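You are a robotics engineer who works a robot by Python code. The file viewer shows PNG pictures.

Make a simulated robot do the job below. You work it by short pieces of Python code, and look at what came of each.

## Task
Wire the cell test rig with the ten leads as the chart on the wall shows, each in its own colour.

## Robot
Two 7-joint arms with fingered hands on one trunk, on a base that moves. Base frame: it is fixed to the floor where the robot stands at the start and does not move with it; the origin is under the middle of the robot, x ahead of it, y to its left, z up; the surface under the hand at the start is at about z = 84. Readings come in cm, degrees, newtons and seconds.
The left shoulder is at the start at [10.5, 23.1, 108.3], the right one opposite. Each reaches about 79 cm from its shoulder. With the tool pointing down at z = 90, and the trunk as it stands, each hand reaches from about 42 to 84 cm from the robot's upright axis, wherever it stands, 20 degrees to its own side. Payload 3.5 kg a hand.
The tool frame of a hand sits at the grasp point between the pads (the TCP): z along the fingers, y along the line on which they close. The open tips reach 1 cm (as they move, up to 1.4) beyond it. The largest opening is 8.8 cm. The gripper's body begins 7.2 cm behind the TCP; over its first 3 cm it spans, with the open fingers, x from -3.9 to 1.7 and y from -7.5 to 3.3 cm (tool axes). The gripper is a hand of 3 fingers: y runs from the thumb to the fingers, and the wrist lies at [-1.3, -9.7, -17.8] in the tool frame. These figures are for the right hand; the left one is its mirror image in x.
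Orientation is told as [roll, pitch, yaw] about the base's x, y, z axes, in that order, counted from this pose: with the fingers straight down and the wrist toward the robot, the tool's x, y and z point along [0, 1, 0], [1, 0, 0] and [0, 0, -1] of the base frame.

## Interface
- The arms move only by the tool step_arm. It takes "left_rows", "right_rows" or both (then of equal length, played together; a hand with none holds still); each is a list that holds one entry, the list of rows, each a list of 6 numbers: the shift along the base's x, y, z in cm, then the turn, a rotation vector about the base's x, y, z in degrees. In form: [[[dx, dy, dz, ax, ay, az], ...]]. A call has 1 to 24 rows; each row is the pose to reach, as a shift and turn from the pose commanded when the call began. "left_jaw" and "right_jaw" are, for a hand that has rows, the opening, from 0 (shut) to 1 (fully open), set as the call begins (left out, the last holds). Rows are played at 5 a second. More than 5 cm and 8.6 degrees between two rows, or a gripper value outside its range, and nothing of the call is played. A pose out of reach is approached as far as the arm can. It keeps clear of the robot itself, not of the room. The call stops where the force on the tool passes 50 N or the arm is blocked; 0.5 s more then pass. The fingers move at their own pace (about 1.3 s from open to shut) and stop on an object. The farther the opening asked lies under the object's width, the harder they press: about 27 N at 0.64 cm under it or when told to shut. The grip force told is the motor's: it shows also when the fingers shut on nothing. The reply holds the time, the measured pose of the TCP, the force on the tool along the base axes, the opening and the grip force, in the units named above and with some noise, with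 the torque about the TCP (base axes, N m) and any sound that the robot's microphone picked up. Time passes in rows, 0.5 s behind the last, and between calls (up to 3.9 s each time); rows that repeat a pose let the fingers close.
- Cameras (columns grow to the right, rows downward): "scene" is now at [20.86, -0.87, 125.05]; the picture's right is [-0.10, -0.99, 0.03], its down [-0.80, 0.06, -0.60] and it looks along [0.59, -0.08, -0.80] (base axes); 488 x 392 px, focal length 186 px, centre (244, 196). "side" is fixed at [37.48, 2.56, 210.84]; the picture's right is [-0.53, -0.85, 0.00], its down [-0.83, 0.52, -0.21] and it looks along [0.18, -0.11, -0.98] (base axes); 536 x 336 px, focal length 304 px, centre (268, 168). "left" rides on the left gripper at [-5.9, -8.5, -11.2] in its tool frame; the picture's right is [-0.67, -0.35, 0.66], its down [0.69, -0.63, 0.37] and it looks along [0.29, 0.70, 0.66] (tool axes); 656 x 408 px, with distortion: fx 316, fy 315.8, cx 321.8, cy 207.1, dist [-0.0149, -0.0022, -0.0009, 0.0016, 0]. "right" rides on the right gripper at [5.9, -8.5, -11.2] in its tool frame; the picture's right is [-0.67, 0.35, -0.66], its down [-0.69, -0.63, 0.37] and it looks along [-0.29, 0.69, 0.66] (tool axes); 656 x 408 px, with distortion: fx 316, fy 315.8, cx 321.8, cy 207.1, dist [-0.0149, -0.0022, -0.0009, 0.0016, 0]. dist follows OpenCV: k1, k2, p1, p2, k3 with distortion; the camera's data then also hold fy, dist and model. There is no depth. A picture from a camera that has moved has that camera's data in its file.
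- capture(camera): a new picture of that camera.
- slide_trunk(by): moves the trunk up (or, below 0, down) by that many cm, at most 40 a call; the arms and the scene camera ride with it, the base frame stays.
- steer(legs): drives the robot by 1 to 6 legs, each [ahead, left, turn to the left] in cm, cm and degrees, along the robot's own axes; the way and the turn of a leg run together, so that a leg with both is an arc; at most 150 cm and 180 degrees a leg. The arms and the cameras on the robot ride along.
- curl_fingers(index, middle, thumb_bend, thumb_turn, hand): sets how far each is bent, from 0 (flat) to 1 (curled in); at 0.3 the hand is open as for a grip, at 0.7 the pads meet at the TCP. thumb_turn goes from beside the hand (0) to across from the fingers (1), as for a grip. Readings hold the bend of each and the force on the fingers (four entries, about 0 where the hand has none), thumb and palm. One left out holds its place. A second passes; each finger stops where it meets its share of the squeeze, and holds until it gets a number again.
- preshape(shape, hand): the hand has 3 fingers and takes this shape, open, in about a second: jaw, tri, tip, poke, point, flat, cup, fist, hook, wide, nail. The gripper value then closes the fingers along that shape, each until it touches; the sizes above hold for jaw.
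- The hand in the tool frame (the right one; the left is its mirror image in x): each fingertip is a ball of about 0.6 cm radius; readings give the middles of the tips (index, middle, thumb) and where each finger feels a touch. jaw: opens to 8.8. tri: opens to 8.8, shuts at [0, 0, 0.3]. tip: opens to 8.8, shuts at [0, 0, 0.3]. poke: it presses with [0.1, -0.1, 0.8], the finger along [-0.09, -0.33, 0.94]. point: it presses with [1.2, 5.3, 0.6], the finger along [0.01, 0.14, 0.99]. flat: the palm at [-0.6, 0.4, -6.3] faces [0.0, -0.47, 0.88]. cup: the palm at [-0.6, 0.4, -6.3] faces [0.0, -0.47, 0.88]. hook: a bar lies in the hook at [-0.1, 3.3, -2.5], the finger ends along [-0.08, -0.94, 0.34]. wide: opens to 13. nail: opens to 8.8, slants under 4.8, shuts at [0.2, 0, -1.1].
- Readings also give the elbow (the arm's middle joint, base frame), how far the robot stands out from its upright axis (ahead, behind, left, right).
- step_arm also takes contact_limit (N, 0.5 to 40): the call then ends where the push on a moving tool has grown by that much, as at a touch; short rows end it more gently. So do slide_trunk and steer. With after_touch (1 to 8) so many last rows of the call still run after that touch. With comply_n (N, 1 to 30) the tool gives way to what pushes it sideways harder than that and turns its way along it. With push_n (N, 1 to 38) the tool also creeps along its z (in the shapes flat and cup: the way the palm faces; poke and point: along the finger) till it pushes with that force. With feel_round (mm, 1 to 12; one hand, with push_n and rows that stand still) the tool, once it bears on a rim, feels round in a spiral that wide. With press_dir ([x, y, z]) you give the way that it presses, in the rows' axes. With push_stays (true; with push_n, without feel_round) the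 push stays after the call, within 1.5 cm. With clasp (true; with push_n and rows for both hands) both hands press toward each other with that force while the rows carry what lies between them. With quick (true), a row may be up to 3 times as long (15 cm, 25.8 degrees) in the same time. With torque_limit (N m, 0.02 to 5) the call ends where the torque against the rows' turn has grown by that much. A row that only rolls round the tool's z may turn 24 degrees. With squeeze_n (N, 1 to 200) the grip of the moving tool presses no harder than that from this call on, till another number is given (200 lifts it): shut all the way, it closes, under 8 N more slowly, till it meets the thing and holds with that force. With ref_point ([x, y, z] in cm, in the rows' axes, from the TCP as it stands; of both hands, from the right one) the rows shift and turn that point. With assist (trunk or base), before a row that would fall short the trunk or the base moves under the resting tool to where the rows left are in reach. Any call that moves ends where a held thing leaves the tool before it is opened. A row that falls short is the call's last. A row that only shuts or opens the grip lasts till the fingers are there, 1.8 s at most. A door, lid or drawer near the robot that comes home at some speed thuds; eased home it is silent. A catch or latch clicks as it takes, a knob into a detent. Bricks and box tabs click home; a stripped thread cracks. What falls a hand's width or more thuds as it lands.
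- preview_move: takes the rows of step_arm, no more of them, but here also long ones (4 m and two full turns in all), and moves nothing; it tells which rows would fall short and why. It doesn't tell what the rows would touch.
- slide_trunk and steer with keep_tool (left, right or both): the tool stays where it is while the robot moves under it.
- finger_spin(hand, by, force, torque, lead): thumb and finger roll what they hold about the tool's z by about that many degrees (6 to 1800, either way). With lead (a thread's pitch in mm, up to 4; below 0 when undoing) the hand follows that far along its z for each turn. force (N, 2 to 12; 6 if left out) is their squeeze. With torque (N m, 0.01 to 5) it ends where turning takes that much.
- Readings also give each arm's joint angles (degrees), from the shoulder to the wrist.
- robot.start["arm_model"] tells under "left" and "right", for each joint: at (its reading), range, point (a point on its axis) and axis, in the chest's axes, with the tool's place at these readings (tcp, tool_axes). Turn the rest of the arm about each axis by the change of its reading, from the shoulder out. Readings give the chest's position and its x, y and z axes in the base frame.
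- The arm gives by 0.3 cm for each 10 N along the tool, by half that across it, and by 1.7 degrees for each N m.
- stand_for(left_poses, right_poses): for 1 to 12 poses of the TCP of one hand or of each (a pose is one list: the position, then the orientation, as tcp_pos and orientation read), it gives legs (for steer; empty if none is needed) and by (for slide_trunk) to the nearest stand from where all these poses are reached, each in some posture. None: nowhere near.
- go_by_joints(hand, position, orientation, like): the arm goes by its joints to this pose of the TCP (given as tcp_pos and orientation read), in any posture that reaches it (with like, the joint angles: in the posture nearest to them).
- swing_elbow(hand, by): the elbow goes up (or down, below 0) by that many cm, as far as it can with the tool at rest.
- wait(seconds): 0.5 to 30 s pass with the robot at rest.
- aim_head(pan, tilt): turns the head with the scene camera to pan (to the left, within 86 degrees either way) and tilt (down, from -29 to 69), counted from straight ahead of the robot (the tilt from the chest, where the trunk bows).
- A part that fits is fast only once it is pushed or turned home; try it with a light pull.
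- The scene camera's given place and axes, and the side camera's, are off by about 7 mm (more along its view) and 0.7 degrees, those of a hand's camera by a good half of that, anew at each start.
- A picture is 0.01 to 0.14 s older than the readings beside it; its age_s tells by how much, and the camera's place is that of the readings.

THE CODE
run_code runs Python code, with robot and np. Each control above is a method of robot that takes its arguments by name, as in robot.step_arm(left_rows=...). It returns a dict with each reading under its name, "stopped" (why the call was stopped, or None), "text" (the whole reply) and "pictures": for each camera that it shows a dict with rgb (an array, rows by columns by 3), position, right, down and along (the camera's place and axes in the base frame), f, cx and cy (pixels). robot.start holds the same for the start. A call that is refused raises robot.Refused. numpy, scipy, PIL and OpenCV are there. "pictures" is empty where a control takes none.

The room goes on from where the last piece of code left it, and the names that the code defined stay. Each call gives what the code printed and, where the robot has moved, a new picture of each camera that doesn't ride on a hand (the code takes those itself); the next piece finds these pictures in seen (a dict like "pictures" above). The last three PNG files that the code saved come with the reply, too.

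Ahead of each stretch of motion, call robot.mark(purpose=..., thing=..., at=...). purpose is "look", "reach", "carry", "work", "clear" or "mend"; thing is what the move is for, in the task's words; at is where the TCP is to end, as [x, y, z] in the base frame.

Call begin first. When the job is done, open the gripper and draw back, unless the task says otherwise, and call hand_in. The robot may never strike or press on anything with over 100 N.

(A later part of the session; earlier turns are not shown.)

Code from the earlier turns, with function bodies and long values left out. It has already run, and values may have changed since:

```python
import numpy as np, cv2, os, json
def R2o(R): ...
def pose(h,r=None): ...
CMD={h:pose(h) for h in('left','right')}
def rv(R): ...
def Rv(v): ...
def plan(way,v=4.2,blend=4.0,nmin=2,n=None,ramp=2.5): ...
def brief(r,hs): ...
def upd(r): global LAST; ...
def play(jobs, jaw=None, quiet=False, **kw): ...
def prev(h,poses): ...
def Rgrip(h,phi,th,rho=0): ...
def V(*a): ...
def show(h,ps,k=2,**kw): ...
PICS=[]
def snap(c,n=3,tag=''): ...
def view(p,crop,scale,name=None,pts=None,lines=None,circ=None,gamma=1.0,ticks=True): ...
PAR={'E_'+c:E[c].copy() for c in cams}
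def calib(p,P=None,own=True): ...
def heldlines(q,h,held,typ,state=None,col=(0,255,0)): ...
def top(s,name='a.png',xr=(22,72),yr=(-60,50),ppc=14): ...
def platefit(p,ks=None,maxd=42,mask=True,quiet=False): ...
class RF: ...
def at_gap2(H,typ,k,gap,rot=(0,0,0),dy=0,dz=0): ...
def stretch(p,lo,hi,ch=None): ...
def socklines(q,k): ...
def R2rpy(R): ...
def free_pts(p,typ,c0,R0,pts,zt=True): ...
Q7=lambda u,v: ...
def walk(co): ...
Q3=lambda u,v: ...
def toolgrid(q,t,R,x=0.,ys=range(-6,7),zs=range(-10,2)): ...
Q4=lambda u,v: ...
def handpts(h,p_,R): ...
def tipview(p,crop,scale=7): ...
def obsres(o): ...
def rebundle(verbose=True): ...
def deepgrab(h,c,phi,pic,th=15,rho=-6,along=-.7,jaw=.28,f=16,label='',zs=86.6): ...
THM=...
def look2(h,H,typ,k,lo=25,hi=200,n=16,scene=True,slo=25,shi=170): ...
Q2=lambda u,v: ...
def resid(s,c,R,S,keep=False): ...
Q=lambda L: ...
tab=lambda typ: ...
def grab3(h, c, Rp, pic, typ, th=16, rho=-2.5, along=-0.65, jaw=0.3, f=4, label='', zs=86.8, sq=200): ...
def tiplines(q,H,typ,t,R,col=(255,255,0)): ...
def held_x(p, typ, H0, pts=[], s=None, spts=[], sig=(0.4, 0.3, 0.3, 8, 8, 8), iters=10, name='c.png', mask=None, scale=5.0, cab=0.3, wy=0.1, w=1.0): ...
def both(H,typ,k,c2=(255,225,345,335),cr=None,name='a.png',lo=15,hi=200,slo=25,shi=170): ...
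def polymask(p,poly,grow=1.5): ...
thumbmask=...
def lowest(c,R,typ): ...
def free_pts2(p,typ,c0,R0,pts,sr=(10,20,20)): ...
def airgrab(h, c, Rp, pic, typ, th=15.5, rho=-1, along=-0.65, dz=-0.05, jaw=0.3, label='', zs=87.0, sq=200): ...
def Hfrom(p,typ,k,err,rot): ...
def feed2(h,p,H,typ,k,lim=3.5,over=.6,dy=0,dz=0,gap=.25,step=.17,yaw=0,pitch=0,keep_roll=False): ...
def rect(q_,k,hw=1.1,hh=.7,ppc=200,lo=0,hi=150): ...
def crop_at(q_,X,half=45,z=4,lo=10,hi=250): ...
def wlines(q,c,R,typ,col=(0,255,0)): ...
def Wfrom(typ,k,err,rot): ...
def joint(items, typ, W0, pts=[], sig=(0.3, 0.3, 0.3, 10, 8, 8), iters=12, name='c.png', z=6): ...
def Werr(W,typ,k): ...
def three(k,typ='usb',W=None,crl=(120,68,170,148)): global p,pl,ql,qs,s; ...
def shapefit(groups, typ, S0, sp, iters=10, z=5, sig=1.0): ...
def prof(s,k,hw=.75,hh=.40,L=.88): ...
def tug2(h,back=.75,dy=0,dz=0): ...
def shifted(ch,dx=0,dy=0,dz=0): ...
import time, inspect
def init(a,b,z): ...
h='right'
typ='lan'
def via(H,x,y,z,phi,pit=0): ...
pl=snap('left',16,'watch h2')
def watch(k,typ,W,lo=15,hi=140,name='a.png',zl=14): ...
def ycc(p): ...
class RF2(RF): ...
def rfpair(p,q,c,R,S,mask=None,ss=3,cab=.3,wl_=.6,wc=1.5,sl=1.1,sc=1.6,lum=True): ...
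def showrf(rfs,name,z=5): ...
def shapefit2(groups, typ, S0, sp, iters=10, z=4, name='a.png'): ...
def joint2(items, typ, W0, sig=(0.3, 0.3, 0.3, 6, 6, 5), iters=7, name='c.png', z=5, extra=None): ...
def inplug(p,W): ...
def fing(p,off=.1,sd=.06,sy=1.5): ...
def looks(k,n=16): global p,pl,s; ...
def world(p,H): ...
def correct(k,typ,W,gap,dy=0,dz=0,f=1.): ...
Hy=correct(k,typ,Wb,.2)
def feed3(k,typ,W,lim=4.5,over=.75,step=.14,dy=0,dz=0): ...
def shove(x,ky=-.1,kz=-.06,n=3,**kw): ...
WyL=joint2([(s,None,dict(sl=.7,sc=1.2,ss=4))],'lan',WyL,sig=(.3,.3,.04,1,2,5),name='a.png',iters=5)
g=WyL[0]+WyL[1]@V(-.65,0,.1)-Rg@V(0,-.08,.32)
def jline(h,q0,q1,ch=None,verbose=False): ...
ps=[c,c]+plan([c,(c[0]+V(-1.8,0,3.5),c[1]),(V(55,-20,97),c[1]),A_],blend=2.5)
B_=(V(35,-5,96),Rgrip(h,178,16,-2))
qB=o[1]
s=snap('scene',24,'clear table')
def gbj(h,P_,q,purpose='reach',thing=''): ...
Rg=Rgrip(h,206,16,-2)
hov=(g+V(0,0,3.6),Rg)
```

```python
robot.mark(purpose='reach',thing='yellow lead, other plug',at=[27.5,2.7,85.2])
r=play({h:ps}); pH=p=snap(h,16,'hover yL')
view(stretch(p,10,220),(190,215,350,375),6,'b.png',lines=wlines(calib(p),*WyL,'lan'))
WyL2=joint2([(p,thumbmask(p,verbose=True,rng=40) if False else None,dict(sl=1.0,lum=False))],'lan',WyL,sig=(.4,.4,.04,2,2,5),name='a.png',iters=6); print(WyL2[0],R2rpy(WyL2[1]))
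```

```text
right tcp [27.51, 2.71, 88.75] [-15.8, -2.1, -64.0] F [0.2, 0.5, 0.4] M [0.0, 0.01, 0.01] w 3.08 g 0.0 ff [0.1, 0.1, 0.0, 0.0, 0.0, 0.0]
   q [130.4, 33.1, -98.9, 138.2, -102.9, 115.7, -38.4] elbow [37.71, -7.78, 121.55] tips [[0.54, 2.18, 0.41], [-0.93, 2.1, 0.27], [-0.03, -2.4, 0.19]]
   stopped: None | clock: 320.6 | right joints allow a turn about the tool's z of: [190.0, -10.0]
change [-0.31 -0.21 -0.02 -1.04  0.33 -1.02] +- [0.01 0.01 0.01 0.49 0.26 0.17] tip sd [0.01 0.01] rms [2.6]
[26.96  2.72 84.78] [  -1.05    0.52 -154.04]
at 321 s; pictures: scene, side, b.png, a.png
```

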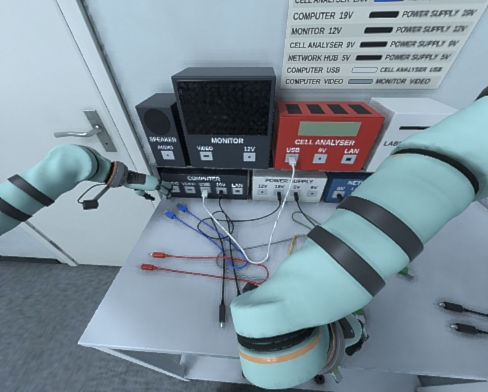

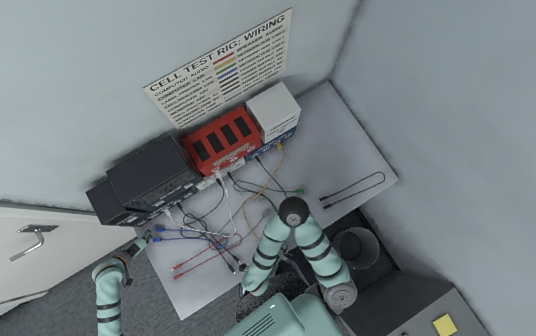

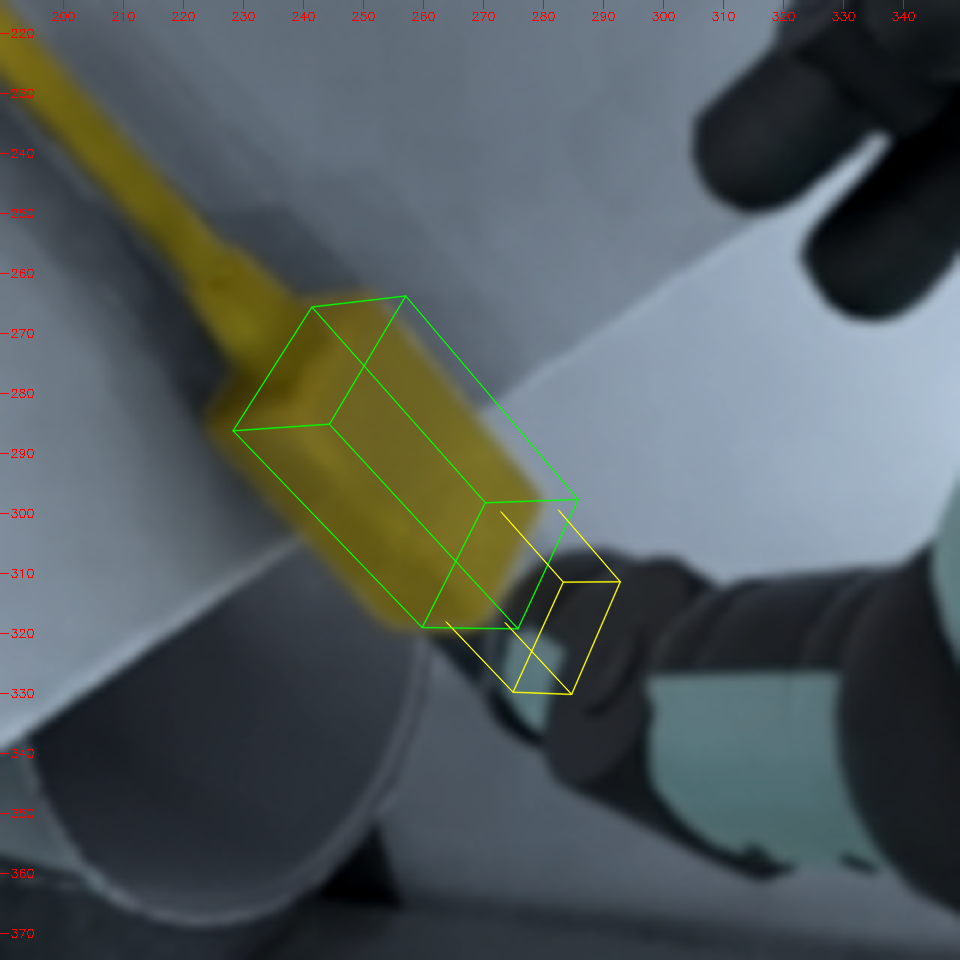

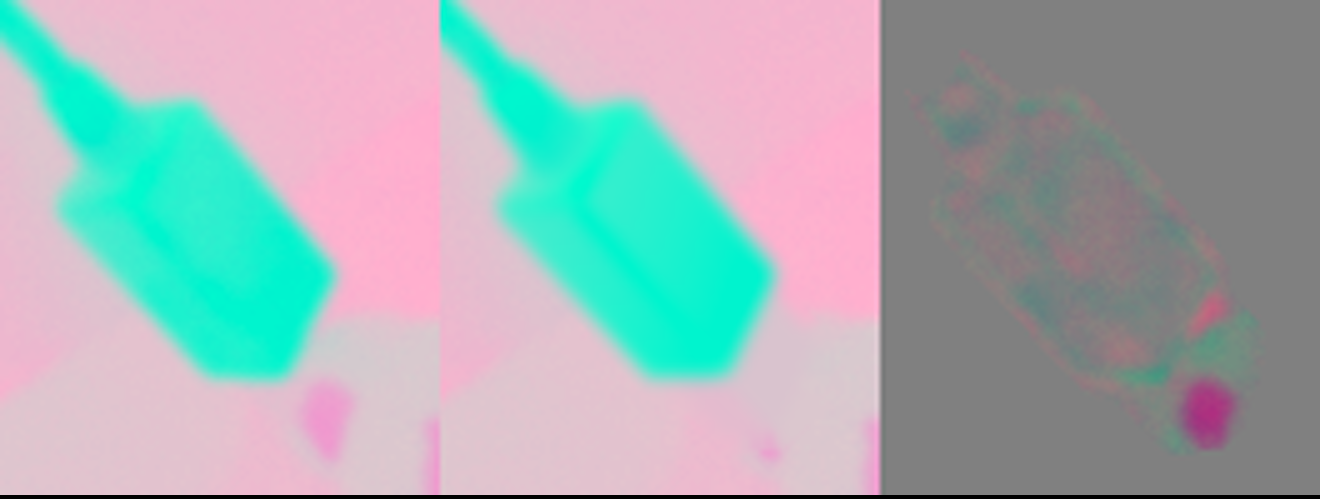

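```python
WyL2=(V(*WyL2[0][:2],PAR['zt'][0]+.62),Rv([0,0,R2rpy(WyL2[1])[2]]))
p,Hy2=grab3(h,*WyL2,pH,'lan',th=16,rho=-2,along=-.55,jaw=.34,label='yellow lead, other plug',sq=16)
def thumbsub(p,rng=8):
    im=p['rgb'].astype(np.float32); T0,(u0,v0),poly=THM[p['cam']]; th,tw=T0.shape[:2]
    M=np.zeros((th,tw),np.uint8); cv2.fillPoly(M,[(poly-[u0,v0]).round().astype(np.int32)],1); M=cv2.erode(M,np.ones((7,7),np.uint8),borderValue=1)>0
    M[:,int(th*0+tw*.45):]=M[:,int(tw*.45):]&(p['cam']=='left'); 
    if p['cam']=='left': M[:,:int(tw*.55)]=False
    T=T0[M]-T0[M].mean(); T/=np.linalg.norm(T); sc=np.zeros((2*rng+1,2*rng+1))
    for i in range(2*rng+1):
        for j in range(2*rng+1):
            w=im[v0-rng+i:v0-rng+i+th,u0-rng+j:u0-rng+j+tw][M]; w=w-w.mean(); sc[i,j]=(w*T).sum()/np.linalg.norm(w)
    i,j=np.unravel_index(sc.argmax(),sc.shape); i=np.clip(i,1,2*rng-1); j=np.clip(j,1,2*rng-1); f_=lambda a,b,c:(a-c)/(2*(a-2*b+c))
    return V(j-rng+f_(*sc[i,j-1:j+2]),i-rng+f_(*sc[i-1:i+2,j])).round(2),round(sc.max(),2)
for P_ in PICS[183:]:
    if P_['cam']=='right': print(P_['id'],P_['tag'],thumbsub(P_),P_['state']['right_fingertips'],P_['state']['right_bend'],P_['state']['right_gripper_width'])
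print('Hy centre',Hy[0],rv(Hy[1]),'\nHy2',Hy2[0],rv(Hy2[1]))
view(stretch(p,10,170),(265,235,345,325),10,'c.png',lines=heldlines(calib(p,own=False),h,Hy2,'lan',p['state']))
```

```text
right tcp [27.51, 2.86, 85.18] [-16.0, -2.1, -64.2] F [-0.1, -0.9, 0.7] M [-0.02, -0.01, 0.0] w 3.03 g 0.0 ff [1.2, 0.0, 0.0, 0.0, 0.0, 0.1]
   q [125.8, 28.8, -102.8, 136.5, -107.3, 112.8, -34.0] elbow [38.89, -6.22, 118.17] tips [[0.5, 1.97, 0.35], [-0.93, 2.1, 0.27], [0.04, -2.26, 0.18]]
   stopped: stopped in row 9 (right hand): the force on the tool changed by as much as was asked; the commanded pose now lies on the row's line, as far along as the tool got | clock: 323.0 | right joints allow a turn about the tool's z of: [200.0, -20.0] | stopped in row 9 (right hand): the force on the tool changed by as much as was asked; the commanded pose now lies on the row's line, as far along as the tool got
tips z [84.78 85.25 84.91]
right tcp [27.49, 2.84, 85.22] [-16.0, -2.1, -64.2] F [-0.8, -1.3, 5.3] M [-0.01, -0.04, 0.02] w 0.88 g 15.5 ff [15.8, 4.9, 0.1, 0.1, 15.9, 0.1]
   q [125.8, 28.9, -102.9, 136.5, -107.3, 112.8, -34.0] elbow [38.89, -6.22, 118.17] tips [[0.53, 0.73, 0.38], [-0.91, 0.91, 0.19], [-0.16, -1.27, 0.19]]
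   stopped: None | clock: 324.8 | right joints allow a turn about the tool's z of: [200.0, -20.0]
tips z [84.74 85.32 85.04] [[0.73, 0.6, 0.58], [-1.02, 0.59, 0.34], [0.01, -0.92, 0.11]]
tips in plug [[-0.93, 0.87, -0.08], [0.4, 1.03, 0.51], [-0.32, -1.14, 0.22]]
183 closed yellow lead, right plug (array([1.3 , 0.29]), np.float64(0.83)) [[0.45, 1.0, 0.23], [-0.95, 1.05, 0.33], [-0.01, -1.18, 0.21]] [0.66, 0.66, 0.65, 1.0] 0.99
185 near h2 (array([1.06, 0.17]), np.float64(0.95)) [[0.6, 1.09, 0.31], [-0.94, 0.96, 0.23], [0.11, -1.18, 0.27]] [0.66, 0.67, 0.64, 1.0] 1.0
188 near h2 (array([1.16, 0.12]), np.float64(0.94)) [[0.48, 0.95, 0.38], [-0.97, 0.98, 0.29], [0.11, -1.18, 0.27]] [0.65, 0.67, 0.64, 1.0] 1.0
191 near h2 (array([ 1.88, -0.49]), np.float64(0.94)) [[0.51, 1.06, 0.26], [-0.97, 0.98, 0.29], [0.01, -1.21, 0.18]] [0.66, 0.67, 0.64, 1.0] 0.97
194 near h2 (array([ 1.57, -3.65]), np.float64(0.94)) [[0.46, 0.99, 0.29], [-0.78, 1.05, 0.32], [0.13, -1.11, 0.17]] [0.66, 0.67, 0.65, 1.0] 0.84
199 hover yL (array([ 3.81, -4.53]), np.float64(0.23)) [[0.54, 2.18, 0.41], [-0.93, 2.1, 0.27], [-0.03, -2.4, 0.19]] [0.55, 0.56, 0.55, 1.0] 3.08
200 closed yellow lead, other plug (array([1.88, 3.93]), np.float64(0.93)) [[0.53, 0.73, 0.38], [-0.91, 0.91, 0.19], [-0.16, -1.27, 0.19]] [0.67, 0.66, 0.63, 1.0] 0.88
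Hy centre [-0.68 -0.16  0.7 ] [   5.37 -162.36   -1.48] 
Hy2 [-0.4  -0.14  0.53] [  -0.66 -163.97   -2.97]
at 325 s; pictures: scene, side, c.png
```

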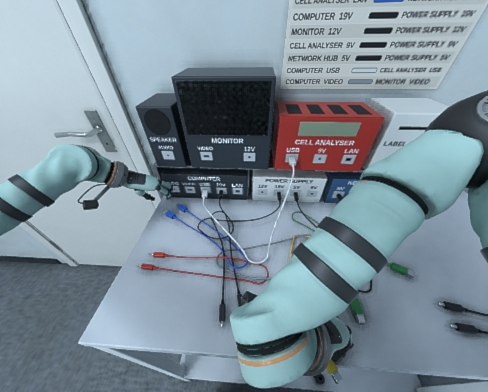

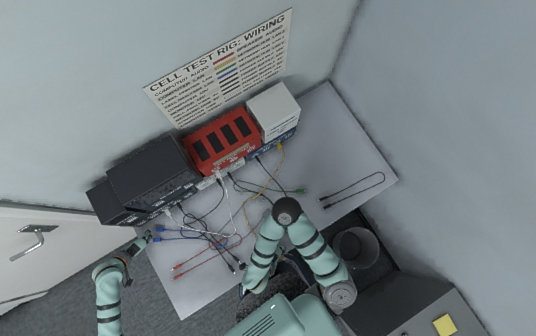

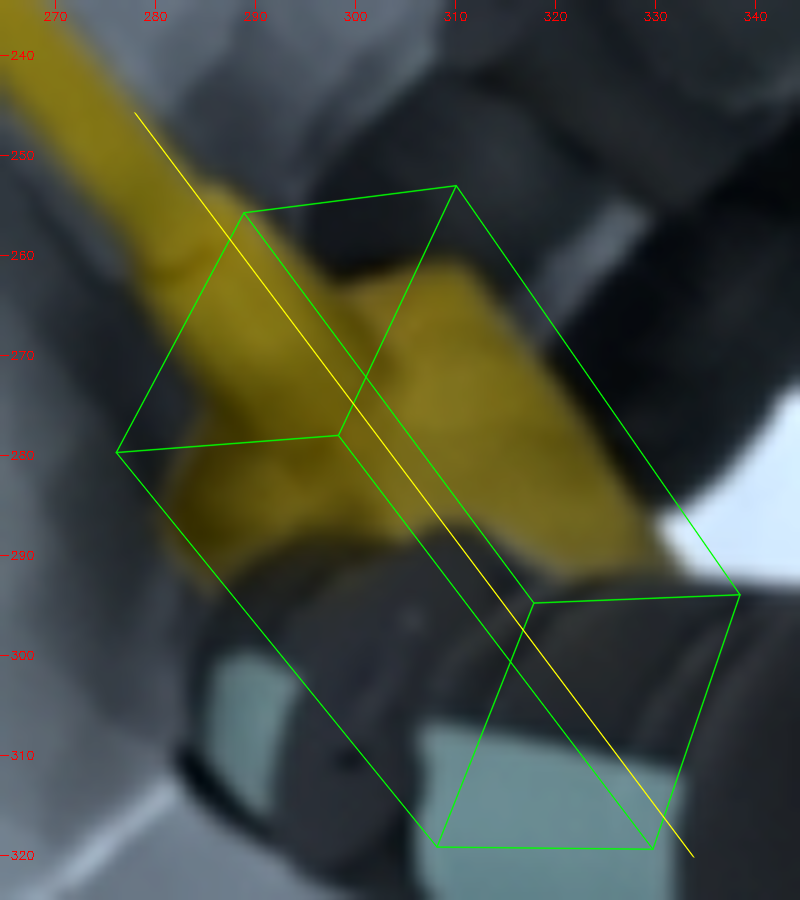

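```python
W=joint2([(p,thumbmask(p),dict(sl=1.0,wl_=.4))],'lan',(WyL2[0]+WyL2[1]@V(.3,-.15,0),WyL2[1]),sig=(.4,.3,.04,2,.7,4),name='a.png',iters=6,extra=fing(p,off=.03)); print(W[0],R2rpy(W[1])); Hy2=inplug(p,W)
e=at_gap2(Hy2,typ,'cL',.6); c0=CMD[h]
way=[c0,(c0[0]+V(.5,.2,2.2),c0[1]),via(Hy2,33,7,90,185),via(Hy2,39,15,92,135),via(Hy2,46,21,92.5,85),via(Hy2,53,23,91,40),via(Hy2,58.3,21.8,88.8,6),(e[0]+V(-2,0,0),e[1]),e]
ps=plan(way,blend=2.5,v=4.2); show(h,ps,3); rr=prev(h,ps)
```

```text
change [-0.1  -0.01  0.06 -0.45 -0.38  1.58] +- [0.02 0.02 0.02 0.91 0.53 0.46] tip sd [0.03 0.03] rms [1.7, 1.6]
[26.71  2.77 84.87] [  -0.45   -0.37 -152.46]
tips in plug [[-1.11, 1.06, -0.12], [0.23, 1.18, 0.46], [-0.55, -0.97, 0.16]]
[30.7  4.8 88.8] [ 132.   32. -104.  126.  -97.  113.  -42.] 0.0 el [ 37.  -7. 122.] wr [ 31.  16. 106.]
[35.   8.5 90.8] [ 131.   32. -105.  107.  -89.  121.  -41.] 0.0 el [ 38.  -7. 121.] wr [ 40.  18. 108.]
[37.6 12.  91.7] [ 127.   30. -103.   93.  -82.  124.  -31.] 0.0 el [ 39.  -7. 119.] wr [ 46.  19. 109.]
[40.3 15.3 92.4] [121.  30. -98.  82. -76. 123. -14.] 0.0 el [ 40.  -7. 117.] wr [ 51.  18. 109.]
[43.3 18.1 92.7] [115.  30. -90.  75. -71. 115.   9.] 0.0 el [ 40.  -8. 114.] wr [ 54.  17. 110.]
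[46.3 20.6 92.7] [110.  31. -82.  72. -69. 101.  35.] 0.0 el [ 41.  -9. 112.] wr [ 56.  15. 110.]
[49.8 21.8 91.9] [105.  33. -77.  74. -70.  85.  61.] 0.0 el [ 41. -11. 109.] wr [ 56.  13. 109.]
[53.3 22.6 90.9] [102.  35. -75.  78. -75.  67.  89.] 0.0 el [ 41. -13. 109.] wr [ 56.  12. 108.]
[56.9 22.1 89.4] [103.  37. -81.  81. -84.  51. 122.] 0.0 el [ 40. -13. 109.] wr [ 55.  11. 106.]
[62.3 21.7 88.4] [103.  33. -82.  69. -85.  49. 126.] 0.0 el [ 41. -11. 108.] wr [ 58.  11. 105.]
30 rows; max step 2.59 7.83 7.84
every row is in reach
right fingertips at the last pose, as now bent (base frame): [[62.0, 22.6, 87.7], [63.4, 22.7, 88.2], [62.5, 20.5, 88.0]]
at 325 s; pictures: scene, side, a.png
```

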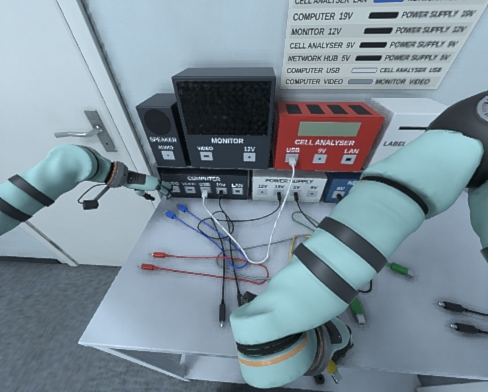

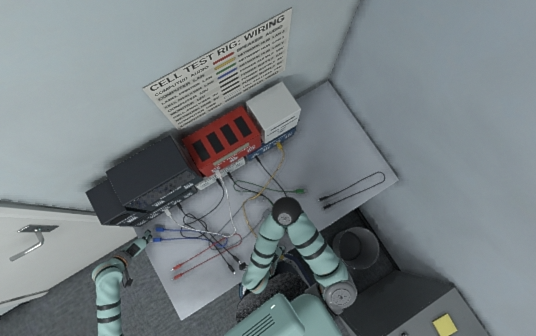

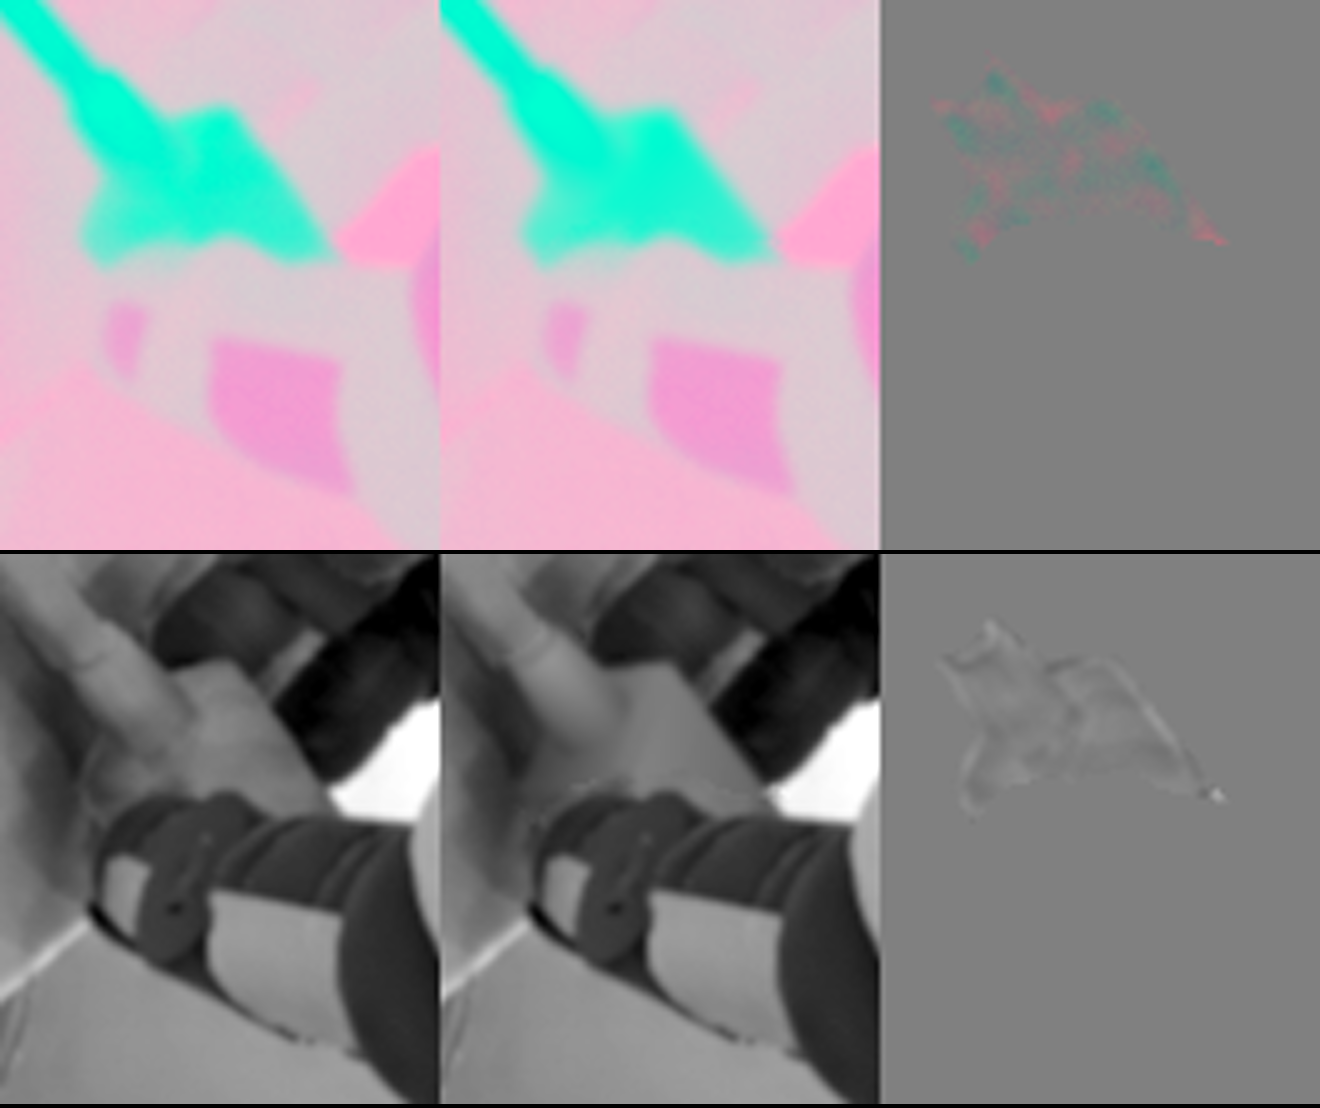

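```python
k='cL'; Hy=Hy2
robot.mark(purpose='carry',thing='yellow lead to COMPUTER LAN',at=[round(float(x),1) for x in e[0]])
ps=plan(way,blend=2.5,v=4.4); print(len(ps))
r=play({h:ps[:23]})
if np.linalg.norm(r[h+'_wrist_force'])<4 and not r['stopped']:
    r=play({h:plan([CMD[h]]+way[-3:] if CMD[h][0][0]<way[-3][0][0]-.5 else [CMD[h]]+way[-2:],blend=2,v=3.6)})
looks(k); W=world(p,Hy); watch(k,typ,W); view(pl,(0,0,656,408),2,'b.png'); view(p,(0,0,656,408),2,'c.png')
```

```text
29
right tcp [53.14, 22.71, 90.83] [-15.5, -2.4, 123.5] F [0.3, 0.2, 0.8] M [0.01, 0.04, 0.01] w 0.94 g 10.9 ff [7.5, 3.7, 0.0, 0.1, 11.1, 0.0]
   q [107.9, 36.4, -84.0, 78.7, -64.5, 62.4, 86.0] elbow [40.42, -12.19, 111.3] tips [[0.49, 0.85, 0.38], [-0.91, 0.91, 0.19], [-0.15, -1.42, 0.24]]
   stopped: None | clock: 329.7 | right joints allow a turn about the tool's z of: [30.0, -90.0]
right tcp [62.35, 21.64, 88.06] [-15.6, -2.4, 88.6] F [-0.8, 0.9, -0.4] M [0.01, 0.0, -0.02] w 0.88 g 10.9 ff [8.0, 3.4, 0.0, 0.1, 11.6, 0.0]
   q [110.1, 33.8, -93.3, 71.2, -72.0, 41.3, 125.4] elbow [40.67, -10.81, 111.69] tips [[0.43, 0.82, 0.41], [-0.93, 0.88, 0.31], [0.15, -1.41, 0.18]]
   stopped: None | clock: 331.9 | right joints allow a turn about the tool's z of: [10.0, -40.0]
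(array([-0.63,  0.07, -0.24]), array([-0.16,  0.03,  0.28]))
at 332 s; pictures: scene, side, a.png, b.png, c.png
```

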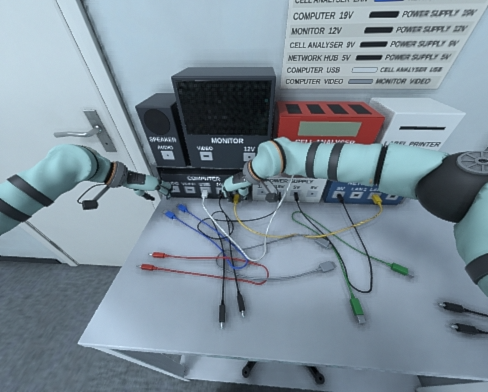

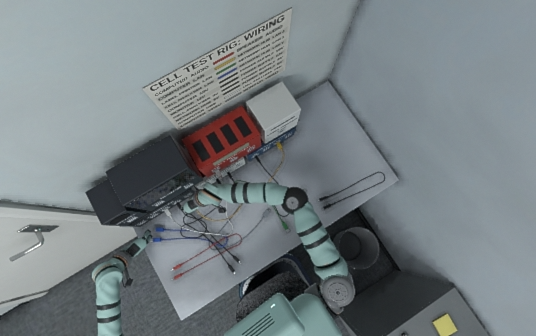

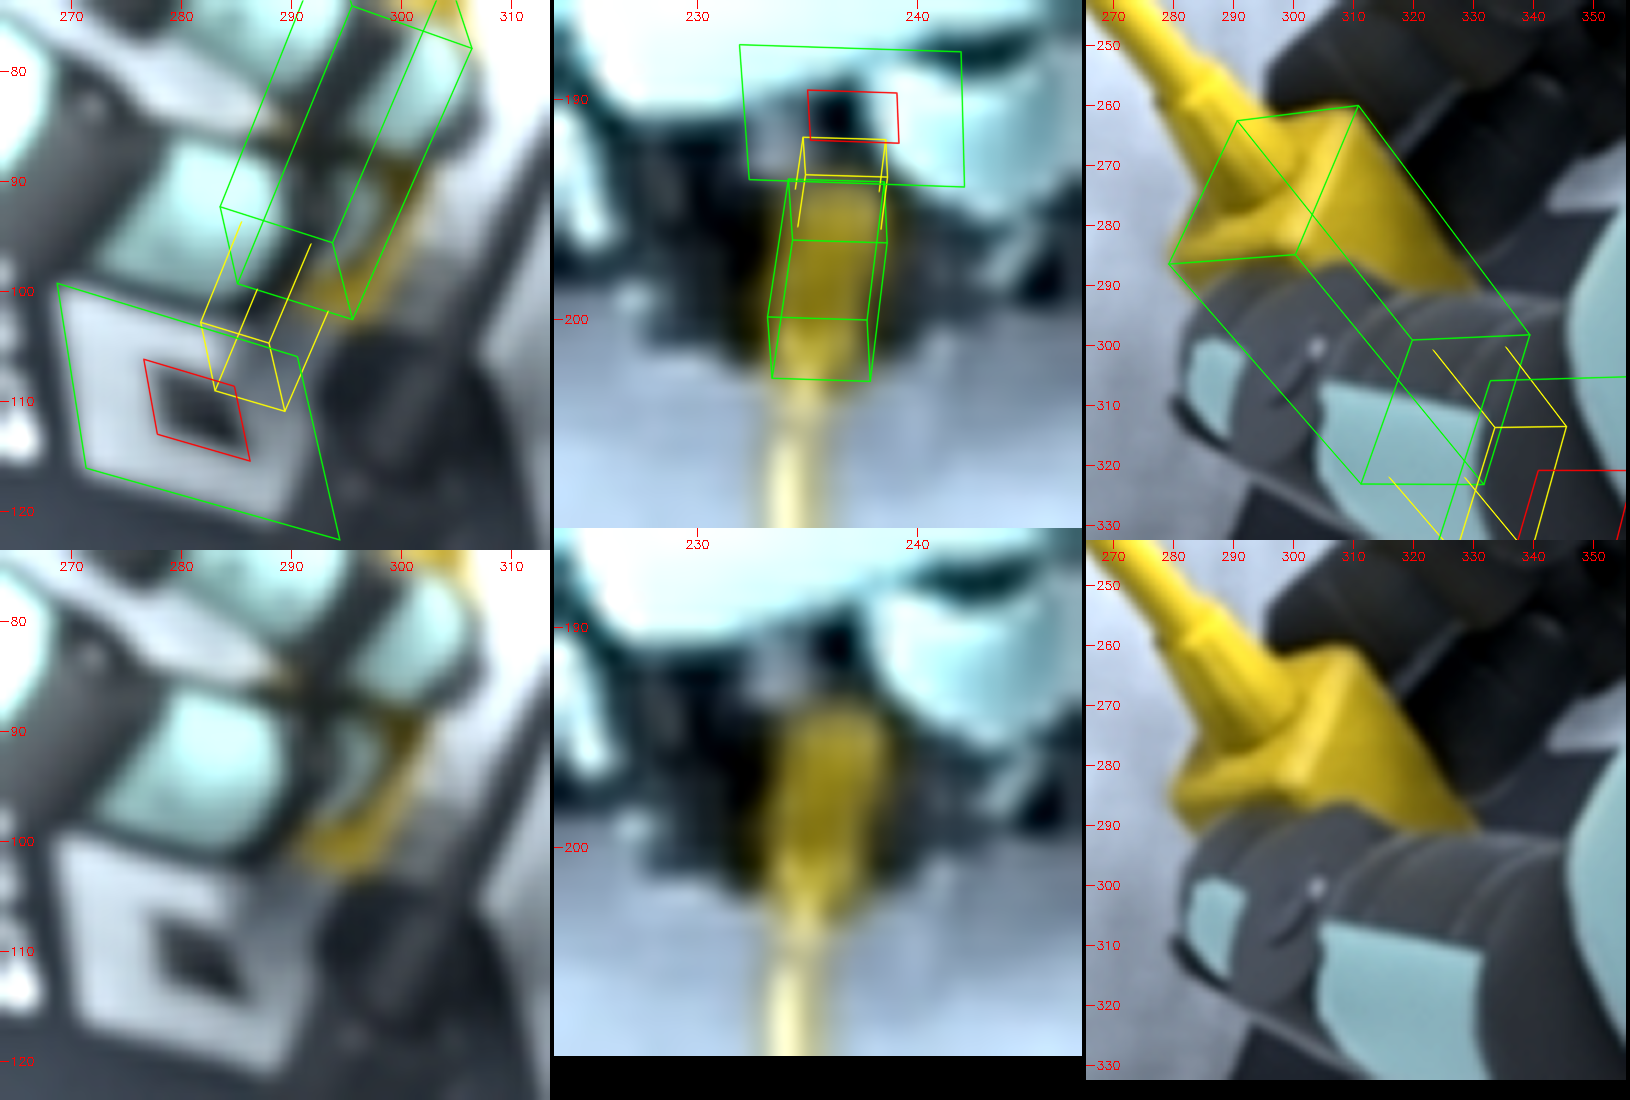

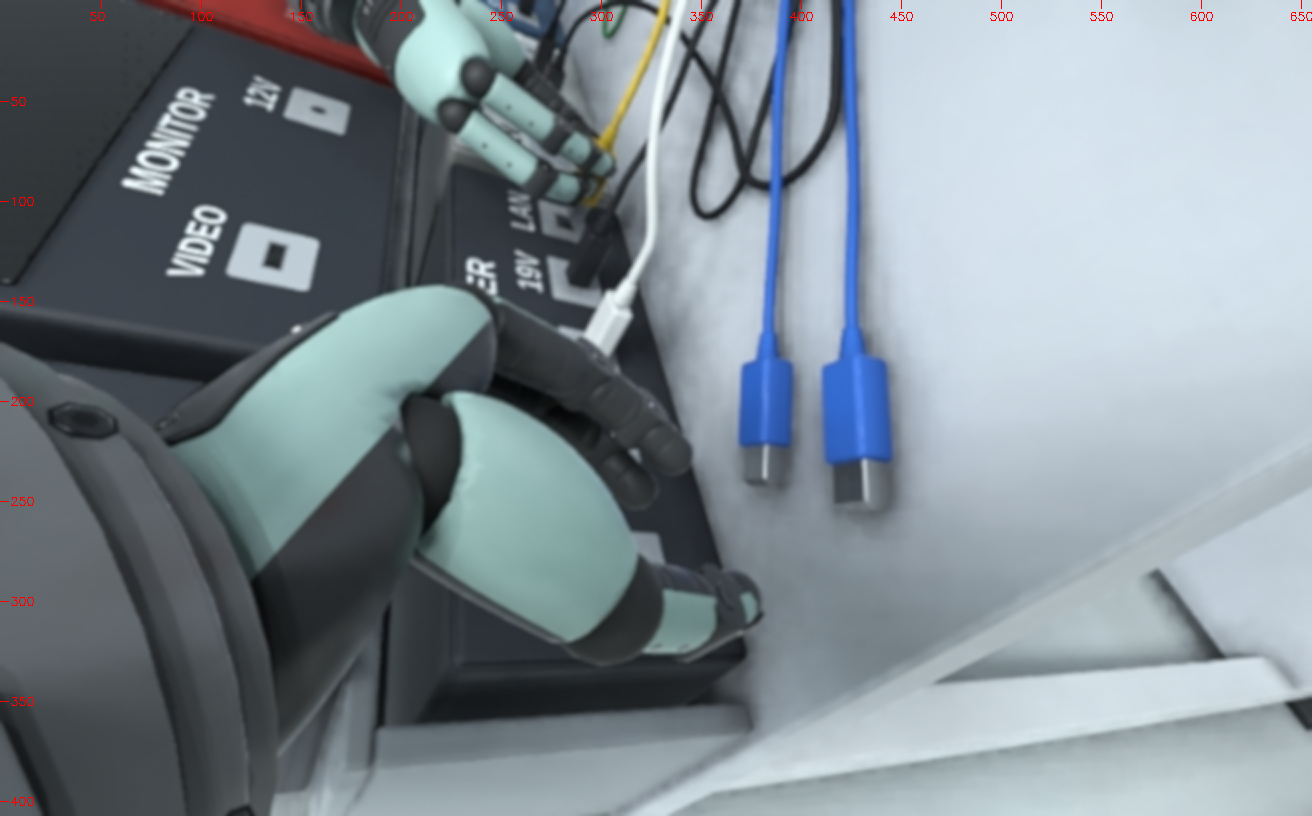

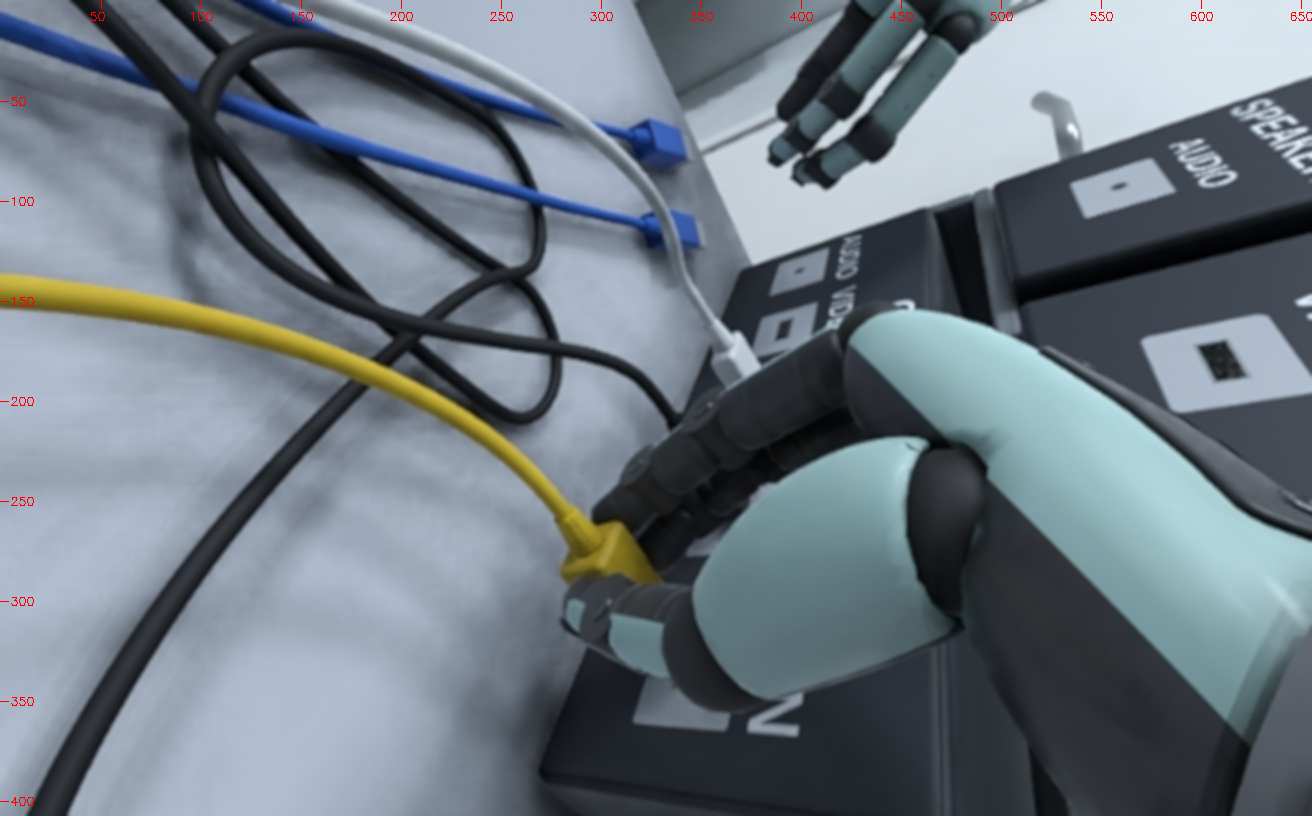

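```python
mL=polymask(pl,[(250,40),(330,40),(312,84),(305,88),(299,88),(298,94),(294,98),(288,100),(284,103),(260,100)],0)|polymask(pl,[(292,106),(298,103),(312,104),(312,130),(290,130)],0)
mS=polymask(s,[(220,175),(250,175),(250,196),(241,196),(238.5,192),(237,189),(220,190)],0)
Wb=joint2([(p,thumbmask(p),dict(sl=1.0,wl_=.4)),(pl,mL,dict(sl=1.0,wc=2.5,ss=4,lum=False)),(s,mS,dict(sc=1.2,wc=2,ss=6,lum=False))],typ,W,name='a.png',extra=fing(p,off=.03),iters=6); print(Werr(Wb,typ,k)); inplug(p,Wb); watch(k,typ,Wb,name='b.png'); print(thumbsub(p))
```

```text
change [ 0.02  0.07 -0.12 -0.02  0.27 -0.85] +- [0.01 0.01 0.01 0.51 0.35 0.31] tip sd [0.02 0.02] rms [3.3, 2.9, 5.2, 3.0]
(array([-0.61,  0.1 , -0.37]), array([-0.18,  0.3 , -0.57]))
tips in plug [[-1.04, 1.06, -0.0], [0.24, 1.08, 0.47], [-0.87, -1.18, 0.2]]
(array([-0.61,  0.1 , -0.37]), array([-0.18,  0.3 , -0.57]))
(array([-0.34,  2.88]), np.float64(0.96))
at 332 s; pictures: a.png, b.png
```

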